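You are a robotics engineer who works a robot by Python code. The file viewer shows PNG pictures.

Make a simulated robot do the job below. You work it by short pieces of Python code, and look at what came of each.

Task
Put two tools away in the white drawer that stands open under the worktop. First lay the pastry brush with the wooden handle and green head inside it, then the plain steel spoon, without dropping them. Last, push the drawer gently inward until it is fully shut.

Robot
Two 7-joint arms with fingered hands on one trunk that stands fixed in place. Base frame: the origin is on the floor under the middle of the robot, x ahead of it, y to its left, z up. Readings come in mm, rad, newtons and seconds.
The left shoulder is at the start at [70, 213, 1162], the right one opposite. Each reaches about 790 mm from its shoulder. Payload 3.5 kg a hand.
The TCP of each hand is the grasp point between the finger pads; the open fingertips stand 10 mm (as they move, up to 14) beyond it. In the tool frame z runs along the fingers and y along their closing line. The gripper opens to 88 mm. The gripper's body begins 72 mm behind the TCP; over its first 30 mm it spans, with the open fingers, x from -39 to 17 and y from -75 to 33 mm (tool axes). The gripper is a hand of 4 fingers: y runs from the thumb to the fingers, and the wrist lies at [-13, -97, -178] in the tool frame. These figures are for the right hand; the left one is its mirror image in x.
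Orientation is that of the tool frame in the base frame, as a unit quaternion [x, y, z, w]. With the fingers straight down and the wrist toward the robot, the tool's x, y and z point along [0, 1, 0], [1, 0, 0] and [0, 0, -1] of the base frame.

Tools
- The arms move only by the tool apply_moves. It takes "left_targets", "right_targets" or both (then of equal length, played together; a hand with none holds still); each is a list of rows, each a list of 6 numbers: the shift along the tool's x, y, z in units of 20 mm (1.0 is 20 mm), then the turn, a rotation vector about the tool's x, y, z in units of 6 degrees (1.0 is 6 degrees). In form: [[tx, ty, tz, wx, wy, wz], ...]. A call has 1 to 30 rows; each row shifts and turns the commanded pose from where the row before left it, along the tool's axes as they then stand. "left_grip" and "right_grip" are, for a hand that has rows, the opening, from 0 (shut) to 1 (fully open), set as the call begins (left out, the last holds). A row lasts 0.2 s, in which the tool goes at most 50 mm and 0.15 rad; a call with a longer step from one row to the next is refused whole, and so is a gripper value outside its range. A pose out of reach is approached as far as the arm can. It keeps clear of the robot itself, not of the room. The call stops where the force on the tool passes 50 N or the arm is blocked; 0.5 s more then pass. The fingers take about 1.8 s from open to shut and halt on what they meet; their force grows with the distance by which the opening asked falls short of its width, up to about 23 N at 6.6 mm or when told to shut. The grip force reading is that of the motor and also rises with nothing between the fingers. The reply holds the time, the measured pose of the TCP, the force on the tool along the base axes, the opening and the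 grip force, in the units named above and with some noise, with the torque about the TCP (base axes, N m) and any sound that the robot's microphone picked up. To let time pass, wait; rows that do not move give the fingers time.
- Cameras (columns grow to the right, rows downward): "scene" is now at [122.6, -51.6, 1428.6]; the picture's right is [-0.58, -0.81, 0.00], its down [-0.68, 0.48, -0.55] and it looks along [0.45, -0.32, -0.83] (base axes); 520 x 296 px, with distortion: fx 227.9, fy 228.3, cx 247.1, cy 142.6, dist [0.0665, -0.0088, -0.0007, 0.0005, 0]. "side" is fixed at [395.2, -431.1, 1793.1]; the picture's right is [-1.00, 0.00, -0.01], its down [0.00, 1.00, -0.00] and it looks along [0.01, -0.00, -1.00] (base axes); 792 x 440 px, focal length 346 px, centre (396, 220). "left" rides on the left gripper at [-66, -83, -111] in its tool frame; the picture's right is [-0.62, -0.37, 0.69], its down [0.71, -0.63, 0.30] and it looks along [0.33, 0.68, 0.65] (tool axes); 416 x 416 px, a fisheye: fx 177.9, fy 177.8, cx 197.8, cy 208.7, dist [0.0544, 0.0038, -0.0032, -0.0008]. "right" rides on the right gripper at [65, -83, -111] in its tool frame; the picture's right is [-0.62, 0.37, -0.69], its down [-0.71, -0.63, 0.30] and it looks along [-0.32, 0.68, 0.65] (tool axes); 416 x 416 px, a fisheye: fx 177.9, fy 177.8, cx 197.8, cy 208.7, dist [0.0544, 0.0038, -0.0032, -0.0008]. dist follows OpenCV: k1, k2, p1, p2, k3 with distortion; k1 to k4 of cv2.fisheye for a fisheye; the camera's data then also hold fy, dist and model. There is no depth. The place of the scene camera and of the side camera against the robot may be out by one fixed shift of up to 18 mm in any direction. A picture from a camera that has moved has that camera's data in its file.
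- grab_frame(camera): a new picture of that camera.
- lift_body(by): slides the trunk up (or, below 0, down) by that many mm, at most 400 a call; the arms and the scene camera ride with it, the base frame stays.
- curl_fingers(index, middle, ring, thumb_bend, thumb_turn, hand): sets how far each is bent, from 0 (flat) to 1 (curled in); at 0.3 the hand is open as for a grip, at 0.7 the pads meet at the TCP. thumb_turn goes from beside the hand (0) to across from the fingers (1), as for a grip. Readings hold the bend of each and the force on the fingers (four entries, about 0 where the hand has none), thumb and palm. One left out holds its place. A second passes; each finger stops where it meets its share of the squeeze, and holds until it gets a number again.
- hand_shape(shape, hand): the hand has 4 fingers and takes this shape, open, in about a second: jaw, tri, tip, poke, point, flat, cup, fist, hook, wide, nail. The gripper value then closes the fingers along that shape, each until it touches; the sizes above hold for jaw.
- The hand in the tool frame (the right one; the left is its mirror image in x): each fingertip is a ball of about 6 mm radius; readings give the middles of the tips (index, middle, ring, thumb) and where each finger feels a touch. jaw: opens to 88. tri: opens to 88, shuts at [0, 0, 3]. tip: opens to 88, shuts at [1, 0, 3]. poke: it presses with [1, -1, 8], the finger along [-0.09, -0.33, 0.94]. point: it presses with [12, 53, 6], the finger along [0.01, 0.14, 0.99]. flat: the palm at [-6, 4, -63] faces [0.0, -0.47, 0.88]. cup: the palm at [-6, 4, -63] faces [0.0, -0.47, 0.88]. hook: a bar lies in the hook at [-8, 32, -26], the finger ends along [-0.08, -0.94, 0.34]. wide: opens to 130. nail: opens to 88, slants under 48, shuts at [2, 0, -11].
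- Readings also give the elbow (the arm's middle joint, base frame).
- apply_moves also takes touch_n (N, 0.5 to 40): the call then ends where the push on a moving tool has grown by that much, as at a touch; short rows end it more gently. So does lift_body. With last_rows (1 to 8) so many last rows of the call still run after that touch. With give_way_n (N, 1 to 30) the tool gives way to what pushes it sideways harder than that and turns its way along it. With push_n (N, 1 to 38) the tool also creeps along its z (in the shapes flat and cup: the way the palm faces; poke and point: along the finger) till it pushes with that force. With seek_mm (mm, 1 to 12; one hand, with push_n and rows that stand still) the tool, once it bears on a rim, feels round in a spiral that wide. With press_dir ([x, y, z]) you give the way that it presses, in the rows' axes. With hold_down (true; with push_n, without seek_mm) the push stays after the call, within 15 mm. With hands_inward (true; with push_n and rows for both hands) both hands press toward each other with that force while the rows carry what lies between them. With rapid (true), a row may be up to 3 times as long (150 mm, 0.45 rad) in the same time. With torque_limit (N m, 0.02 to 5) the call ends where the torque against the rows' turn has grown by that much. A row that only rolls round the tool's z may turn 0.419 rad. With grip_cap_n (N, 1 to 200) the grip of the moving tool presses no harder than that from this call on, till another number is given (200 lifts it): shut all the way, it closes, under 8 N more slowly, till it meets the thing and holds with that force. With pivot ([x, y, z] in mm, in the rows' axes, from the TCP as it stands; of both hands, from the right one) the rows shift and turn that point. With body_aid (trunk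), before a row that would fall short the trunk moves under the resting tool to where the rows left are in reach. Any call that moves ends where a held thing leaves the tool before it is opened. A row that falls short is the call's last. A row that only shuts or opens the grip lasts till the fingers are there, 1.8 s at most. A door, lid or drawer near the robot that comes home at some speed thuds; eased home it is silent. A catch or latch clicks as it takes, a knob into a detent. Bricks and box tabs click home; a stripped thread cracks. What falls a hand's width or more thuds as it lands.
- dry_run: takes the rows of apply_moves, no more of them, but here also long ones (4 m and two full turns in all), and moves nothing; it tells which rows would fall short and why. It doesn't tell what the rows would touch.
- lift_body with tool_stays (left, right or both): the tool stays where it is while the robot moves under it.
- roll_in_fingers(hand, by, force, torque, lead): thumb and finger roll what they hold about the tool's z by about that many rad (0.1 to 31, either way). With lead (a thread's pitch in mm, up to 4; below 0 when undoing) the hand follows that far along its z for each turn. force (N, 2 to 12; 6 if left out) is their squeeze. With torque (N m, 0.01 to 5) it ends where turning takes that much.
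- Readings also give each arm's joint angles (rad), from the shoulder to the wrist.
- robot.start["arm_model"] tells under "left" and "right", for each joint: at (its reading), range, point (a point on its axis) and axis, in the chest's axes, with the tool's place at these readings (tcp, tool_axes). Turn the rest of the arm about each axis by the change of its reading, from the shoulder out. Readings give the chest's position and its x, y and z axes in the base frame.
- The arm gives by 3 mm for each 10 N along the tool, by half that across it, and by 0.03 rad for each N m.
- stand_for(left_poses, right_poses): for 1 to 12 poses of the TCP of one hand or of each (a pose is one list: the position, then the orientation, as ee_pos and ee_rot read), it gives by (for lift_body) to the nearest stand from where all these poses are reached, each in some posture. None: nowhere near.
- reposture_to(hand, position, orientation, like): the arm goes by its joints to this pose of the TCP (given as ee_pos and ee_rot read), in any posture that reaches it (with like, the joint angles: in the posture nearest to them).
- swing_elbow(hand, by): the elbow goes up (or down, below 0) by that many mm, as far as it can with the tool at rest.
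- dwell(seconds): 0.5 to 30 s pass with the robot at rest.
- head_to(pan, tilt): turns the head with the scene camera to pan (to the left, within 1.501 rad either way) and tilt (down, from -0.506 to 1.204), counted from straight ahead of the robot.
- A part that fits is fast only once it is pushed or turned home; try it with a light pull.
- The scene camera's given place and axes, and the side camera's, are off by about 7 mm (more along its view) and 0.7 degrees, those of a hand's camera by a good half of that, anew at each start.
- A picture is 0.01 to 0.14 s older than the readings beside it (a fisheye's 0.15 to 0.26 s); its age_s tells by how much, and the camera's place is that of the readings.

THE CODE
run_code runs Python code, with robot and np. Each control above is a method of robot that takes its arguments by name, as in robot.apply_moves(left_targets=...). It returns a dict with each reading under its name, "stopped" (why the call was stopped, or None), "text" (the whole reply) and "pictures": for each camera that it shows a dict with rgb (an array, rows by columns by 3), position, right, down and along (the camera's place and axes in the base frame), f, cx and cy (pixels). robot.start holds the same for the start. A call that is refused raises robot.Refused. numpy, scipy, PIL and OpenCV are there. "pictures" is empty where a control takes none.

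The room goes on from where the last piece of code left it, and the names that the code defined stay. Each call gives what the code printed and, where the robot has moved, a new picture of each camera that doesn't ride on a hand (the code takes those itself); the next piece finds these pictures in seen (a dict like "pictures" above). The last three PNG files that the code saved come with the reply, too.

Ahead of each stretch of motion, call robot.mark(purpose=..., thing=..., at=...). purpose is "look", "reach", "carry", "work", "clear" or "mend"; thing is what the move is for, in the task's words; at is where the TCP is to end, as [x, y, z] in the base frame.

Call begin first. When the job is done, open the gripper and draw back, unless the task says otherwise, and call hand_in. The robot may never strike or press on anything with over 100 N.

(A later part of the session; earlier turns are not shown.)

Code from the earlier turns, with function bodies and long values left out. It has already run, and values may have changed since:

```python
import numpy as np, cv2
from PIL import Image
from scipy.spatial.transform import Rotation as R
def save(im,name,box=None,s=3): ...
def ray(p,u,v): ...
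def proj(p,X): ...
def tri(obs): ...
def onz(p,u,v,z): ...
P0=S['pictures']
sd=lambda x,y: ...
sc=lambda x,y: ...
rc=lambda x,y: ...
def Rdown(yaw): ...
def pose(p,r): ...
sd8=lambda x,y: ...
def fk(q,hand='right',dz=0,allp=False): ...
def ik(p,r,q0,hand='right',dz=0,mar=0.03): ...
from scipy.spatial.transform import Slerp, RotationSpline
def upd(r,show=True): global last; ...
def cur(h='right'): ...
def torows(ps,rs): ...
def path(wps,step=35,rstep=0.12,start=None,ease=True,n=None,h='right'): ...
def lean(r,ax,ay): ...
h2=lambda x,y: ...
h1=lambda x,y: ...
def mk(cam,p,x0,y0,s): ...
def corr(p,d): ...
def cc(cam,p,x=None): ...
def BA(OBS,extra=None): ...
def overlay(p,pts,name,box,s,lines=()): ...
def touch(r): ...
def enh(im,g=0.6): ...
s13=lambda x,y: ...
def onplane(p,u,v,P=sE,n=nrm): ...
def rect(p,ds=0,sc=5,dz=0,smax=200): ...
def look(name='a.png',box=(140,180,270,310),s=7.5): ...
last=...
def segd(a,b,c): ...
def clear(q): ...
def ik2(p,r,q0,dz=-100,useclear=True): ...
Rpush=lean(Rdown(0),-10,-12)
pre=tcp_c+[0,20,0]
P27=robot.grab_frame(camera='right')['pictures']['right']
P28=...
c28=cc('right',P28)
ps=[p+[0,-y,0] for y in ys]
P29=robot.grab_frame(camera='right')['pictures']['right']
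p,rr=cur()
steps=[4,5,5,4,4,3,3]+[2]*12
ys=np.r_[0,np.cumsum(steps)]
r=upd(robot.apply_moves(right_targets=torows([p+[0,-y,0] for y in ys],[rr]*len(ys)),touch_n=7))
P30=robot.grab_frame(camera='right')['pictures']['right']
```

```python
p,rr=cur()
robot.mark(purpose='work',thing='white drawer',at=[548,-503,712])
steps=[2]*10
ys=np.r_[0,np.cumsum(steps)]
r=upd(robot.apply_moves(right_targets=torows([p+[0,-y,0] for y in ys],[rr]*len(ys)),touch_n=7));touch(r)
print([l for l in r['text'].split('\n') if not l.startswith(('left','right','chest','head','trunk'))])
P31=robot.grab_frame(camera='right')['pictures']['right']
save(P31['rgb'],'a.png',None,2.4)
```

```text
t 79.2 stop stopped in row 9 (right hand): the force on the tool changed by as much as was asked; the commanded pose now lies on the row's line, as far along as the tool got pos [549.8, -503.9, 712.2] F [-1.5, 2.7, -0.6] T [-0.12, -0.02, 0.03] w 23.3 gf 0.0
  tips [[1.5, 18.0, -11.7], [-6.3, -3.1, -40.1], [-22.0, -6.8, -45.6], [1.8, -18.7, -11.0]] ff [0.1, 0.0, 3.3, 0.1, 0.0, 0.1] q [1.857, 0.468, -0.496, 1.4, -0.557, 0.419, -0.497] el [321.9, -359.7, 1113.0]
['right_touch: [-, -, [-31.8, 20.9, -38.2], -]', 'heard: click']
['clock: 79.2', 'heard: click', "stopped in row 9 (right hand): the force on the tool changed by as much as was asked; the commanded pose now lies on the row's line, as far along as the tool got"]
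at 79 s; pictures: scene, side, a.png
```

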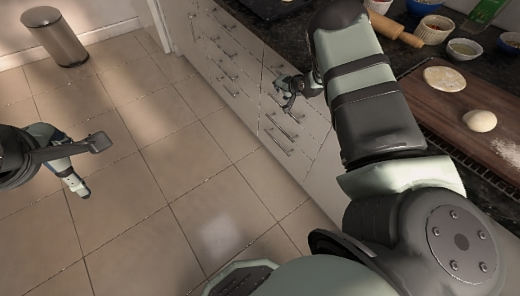

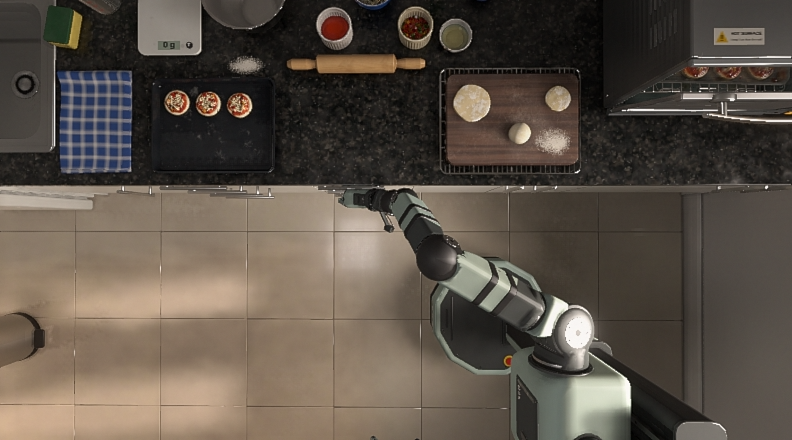

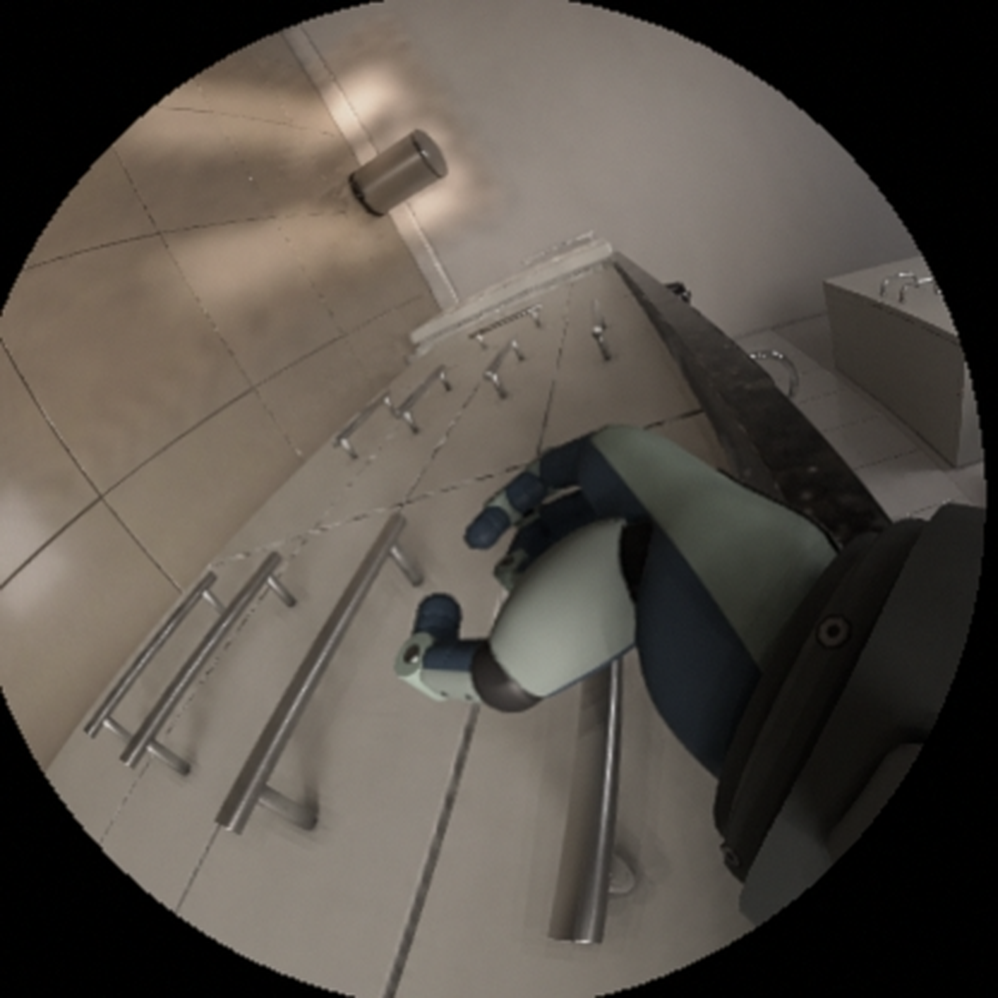

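```python
p,rr=cur()
goal=np.array([530,-370,790.])
robot.mark(purpose='clear',thing='white drawer',at=[float(x) for x in goal])
rows,ps,rs=path([(p+[0,40,4],rr),(goal,rr)],step=26)
r=upd(robot.apply_moves(right_targets=rows,right_grip=1.0));touch(r)
P32=robot.grab_frame(camera='right')['pictures']['right']
SS=robot.grab_frame(camera='scene')['pictures']['scene']
SD_=robot.grab_frame(camera='side')['pictures']['side']
save(P32['rgb'],'a.png',None,2.4)
save(SS['rgb'],'b.png',(200,10,360,190),6)
Image.fromarray(np.vstack([P0['side']['rgb'][0:215,130:620],SD_['rgb'][0:215,130:620]])).resize((1225,1075),Image.LANCZOS).save('c.png')
```

```text
t 81.5 stop None pos [528.5, -370.4, 789.1] F [-0.4, -1.1, -0.2] T [-0.03, 0.0, 0.04] w 78.4 gf 0.0
  tips [[1.1, 46.0, 3.3], [-6.3, -3.1, -40.1], [-22.0, -6.8, -45.6], [-0.4, -50.0, 1.0]] ff [0.0, 0.1, 0.0, 0.0, 0.0, 0.0] q [2.231, 0.166, -0.41, 1.965, -0.332, 0.574, -0.41] el [318.1, -272.4, 1219.7]
[]
at 84 s; pictures: scene, side, a.png, b.png, c.png
```

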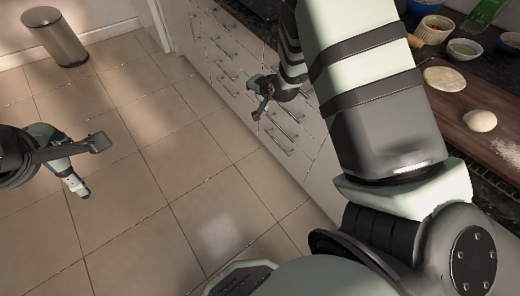

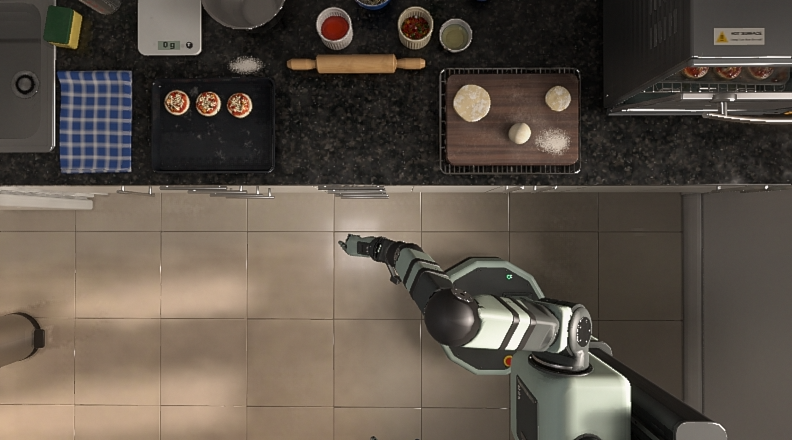

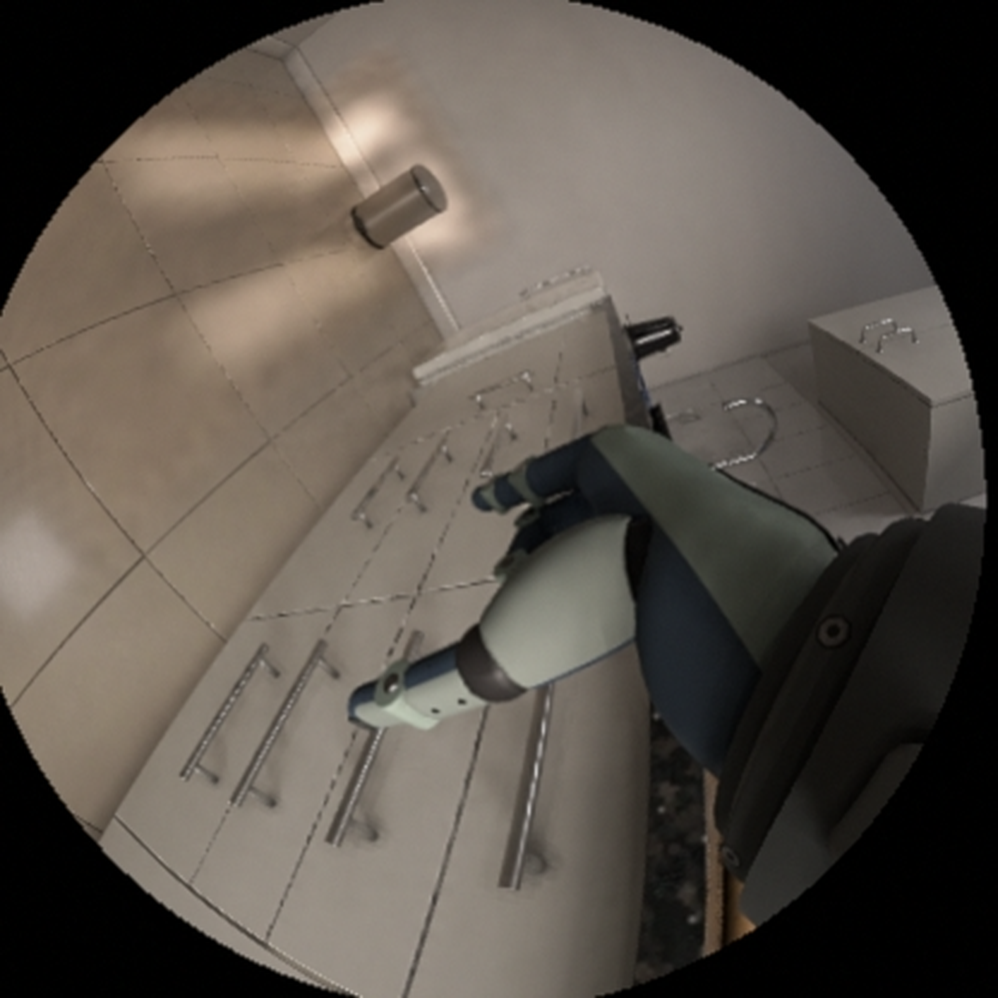

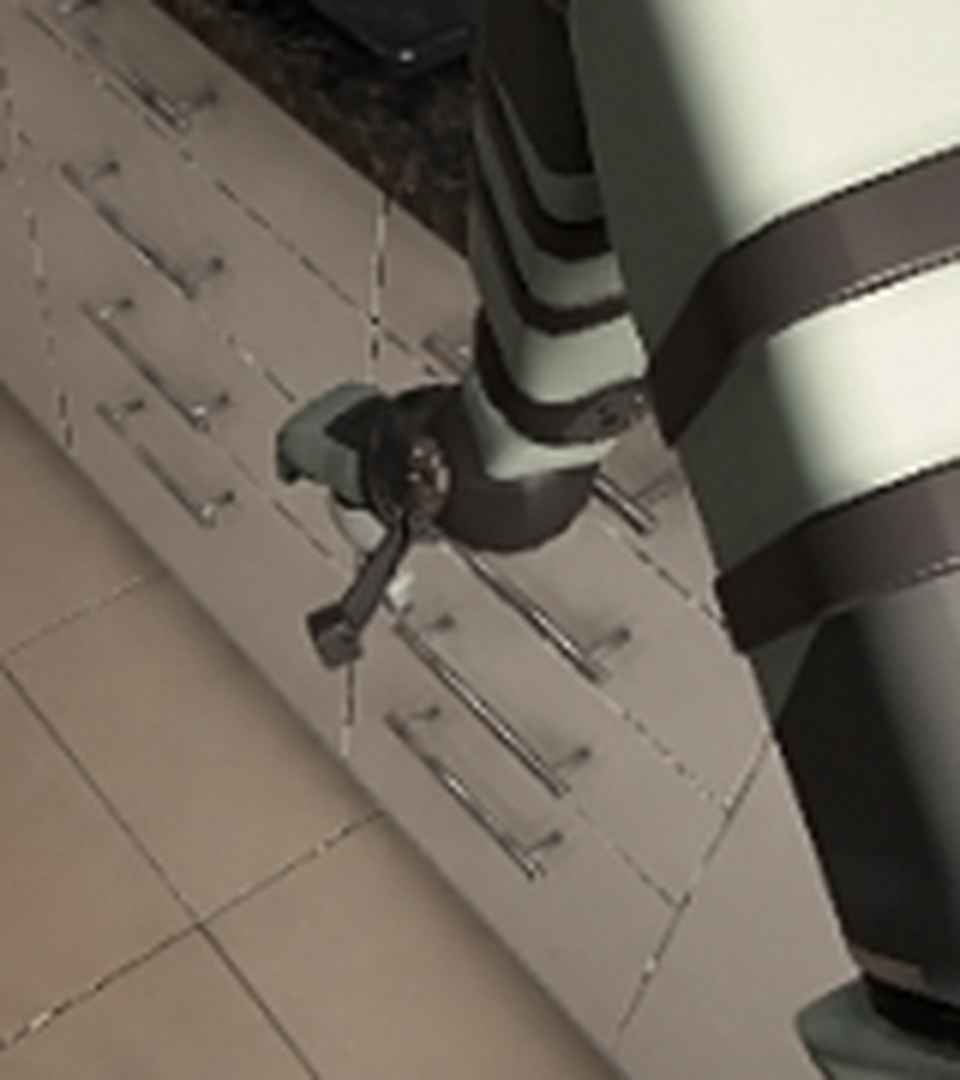

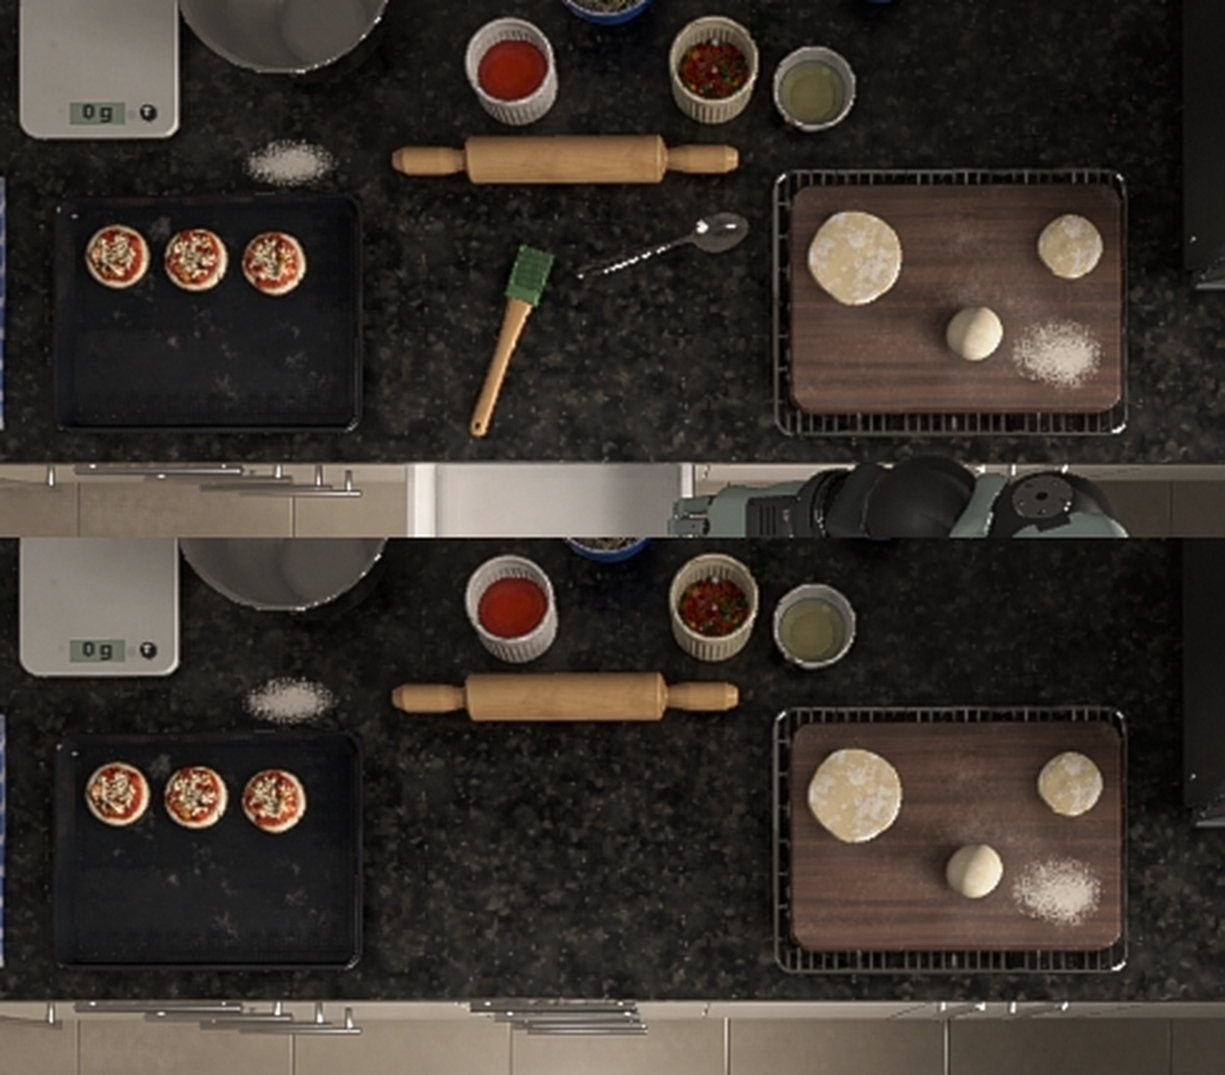

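```python
a=lambda x,y:(cc('right',P31),x/2.4-.5,y/2.4-.5)
b=lambda x,y:(cc('right',P32),x/2.4-.5,y/2.4-.5)
c=lambda x,y:(cc('scene',SS),200+x/6-.5,10+y/6-.5)
for n,o in {'top':[a(576,940),b(509,887),c(650,526)],'2nd':[a(229,827),b(333,843),c(602,678)],'3rd':[a(129,763),b(236,804),c(563,792)]}.items():
    print(n,tri(o))
print(last['left_ee_pos'],last['right_ee_pos'])
```

```text
top (array([ 451.7, -526.6,  762.8]), [0.9, 0.6, 1.2])
2nd (array([ 451.7, -525.2,  629.1]), [0.4, 0.3, 0.1])
3rd (array([ 452.4, -523.9,  497.5]), [0.6, 0.9, 1.1])
[414.7, 71.7, 1000.0] [528.5, -370.4, 789.1]
at 84 s; pictures: none, as the robot has not moved
```

Request:
hand_in()

```text
Handed in.
```

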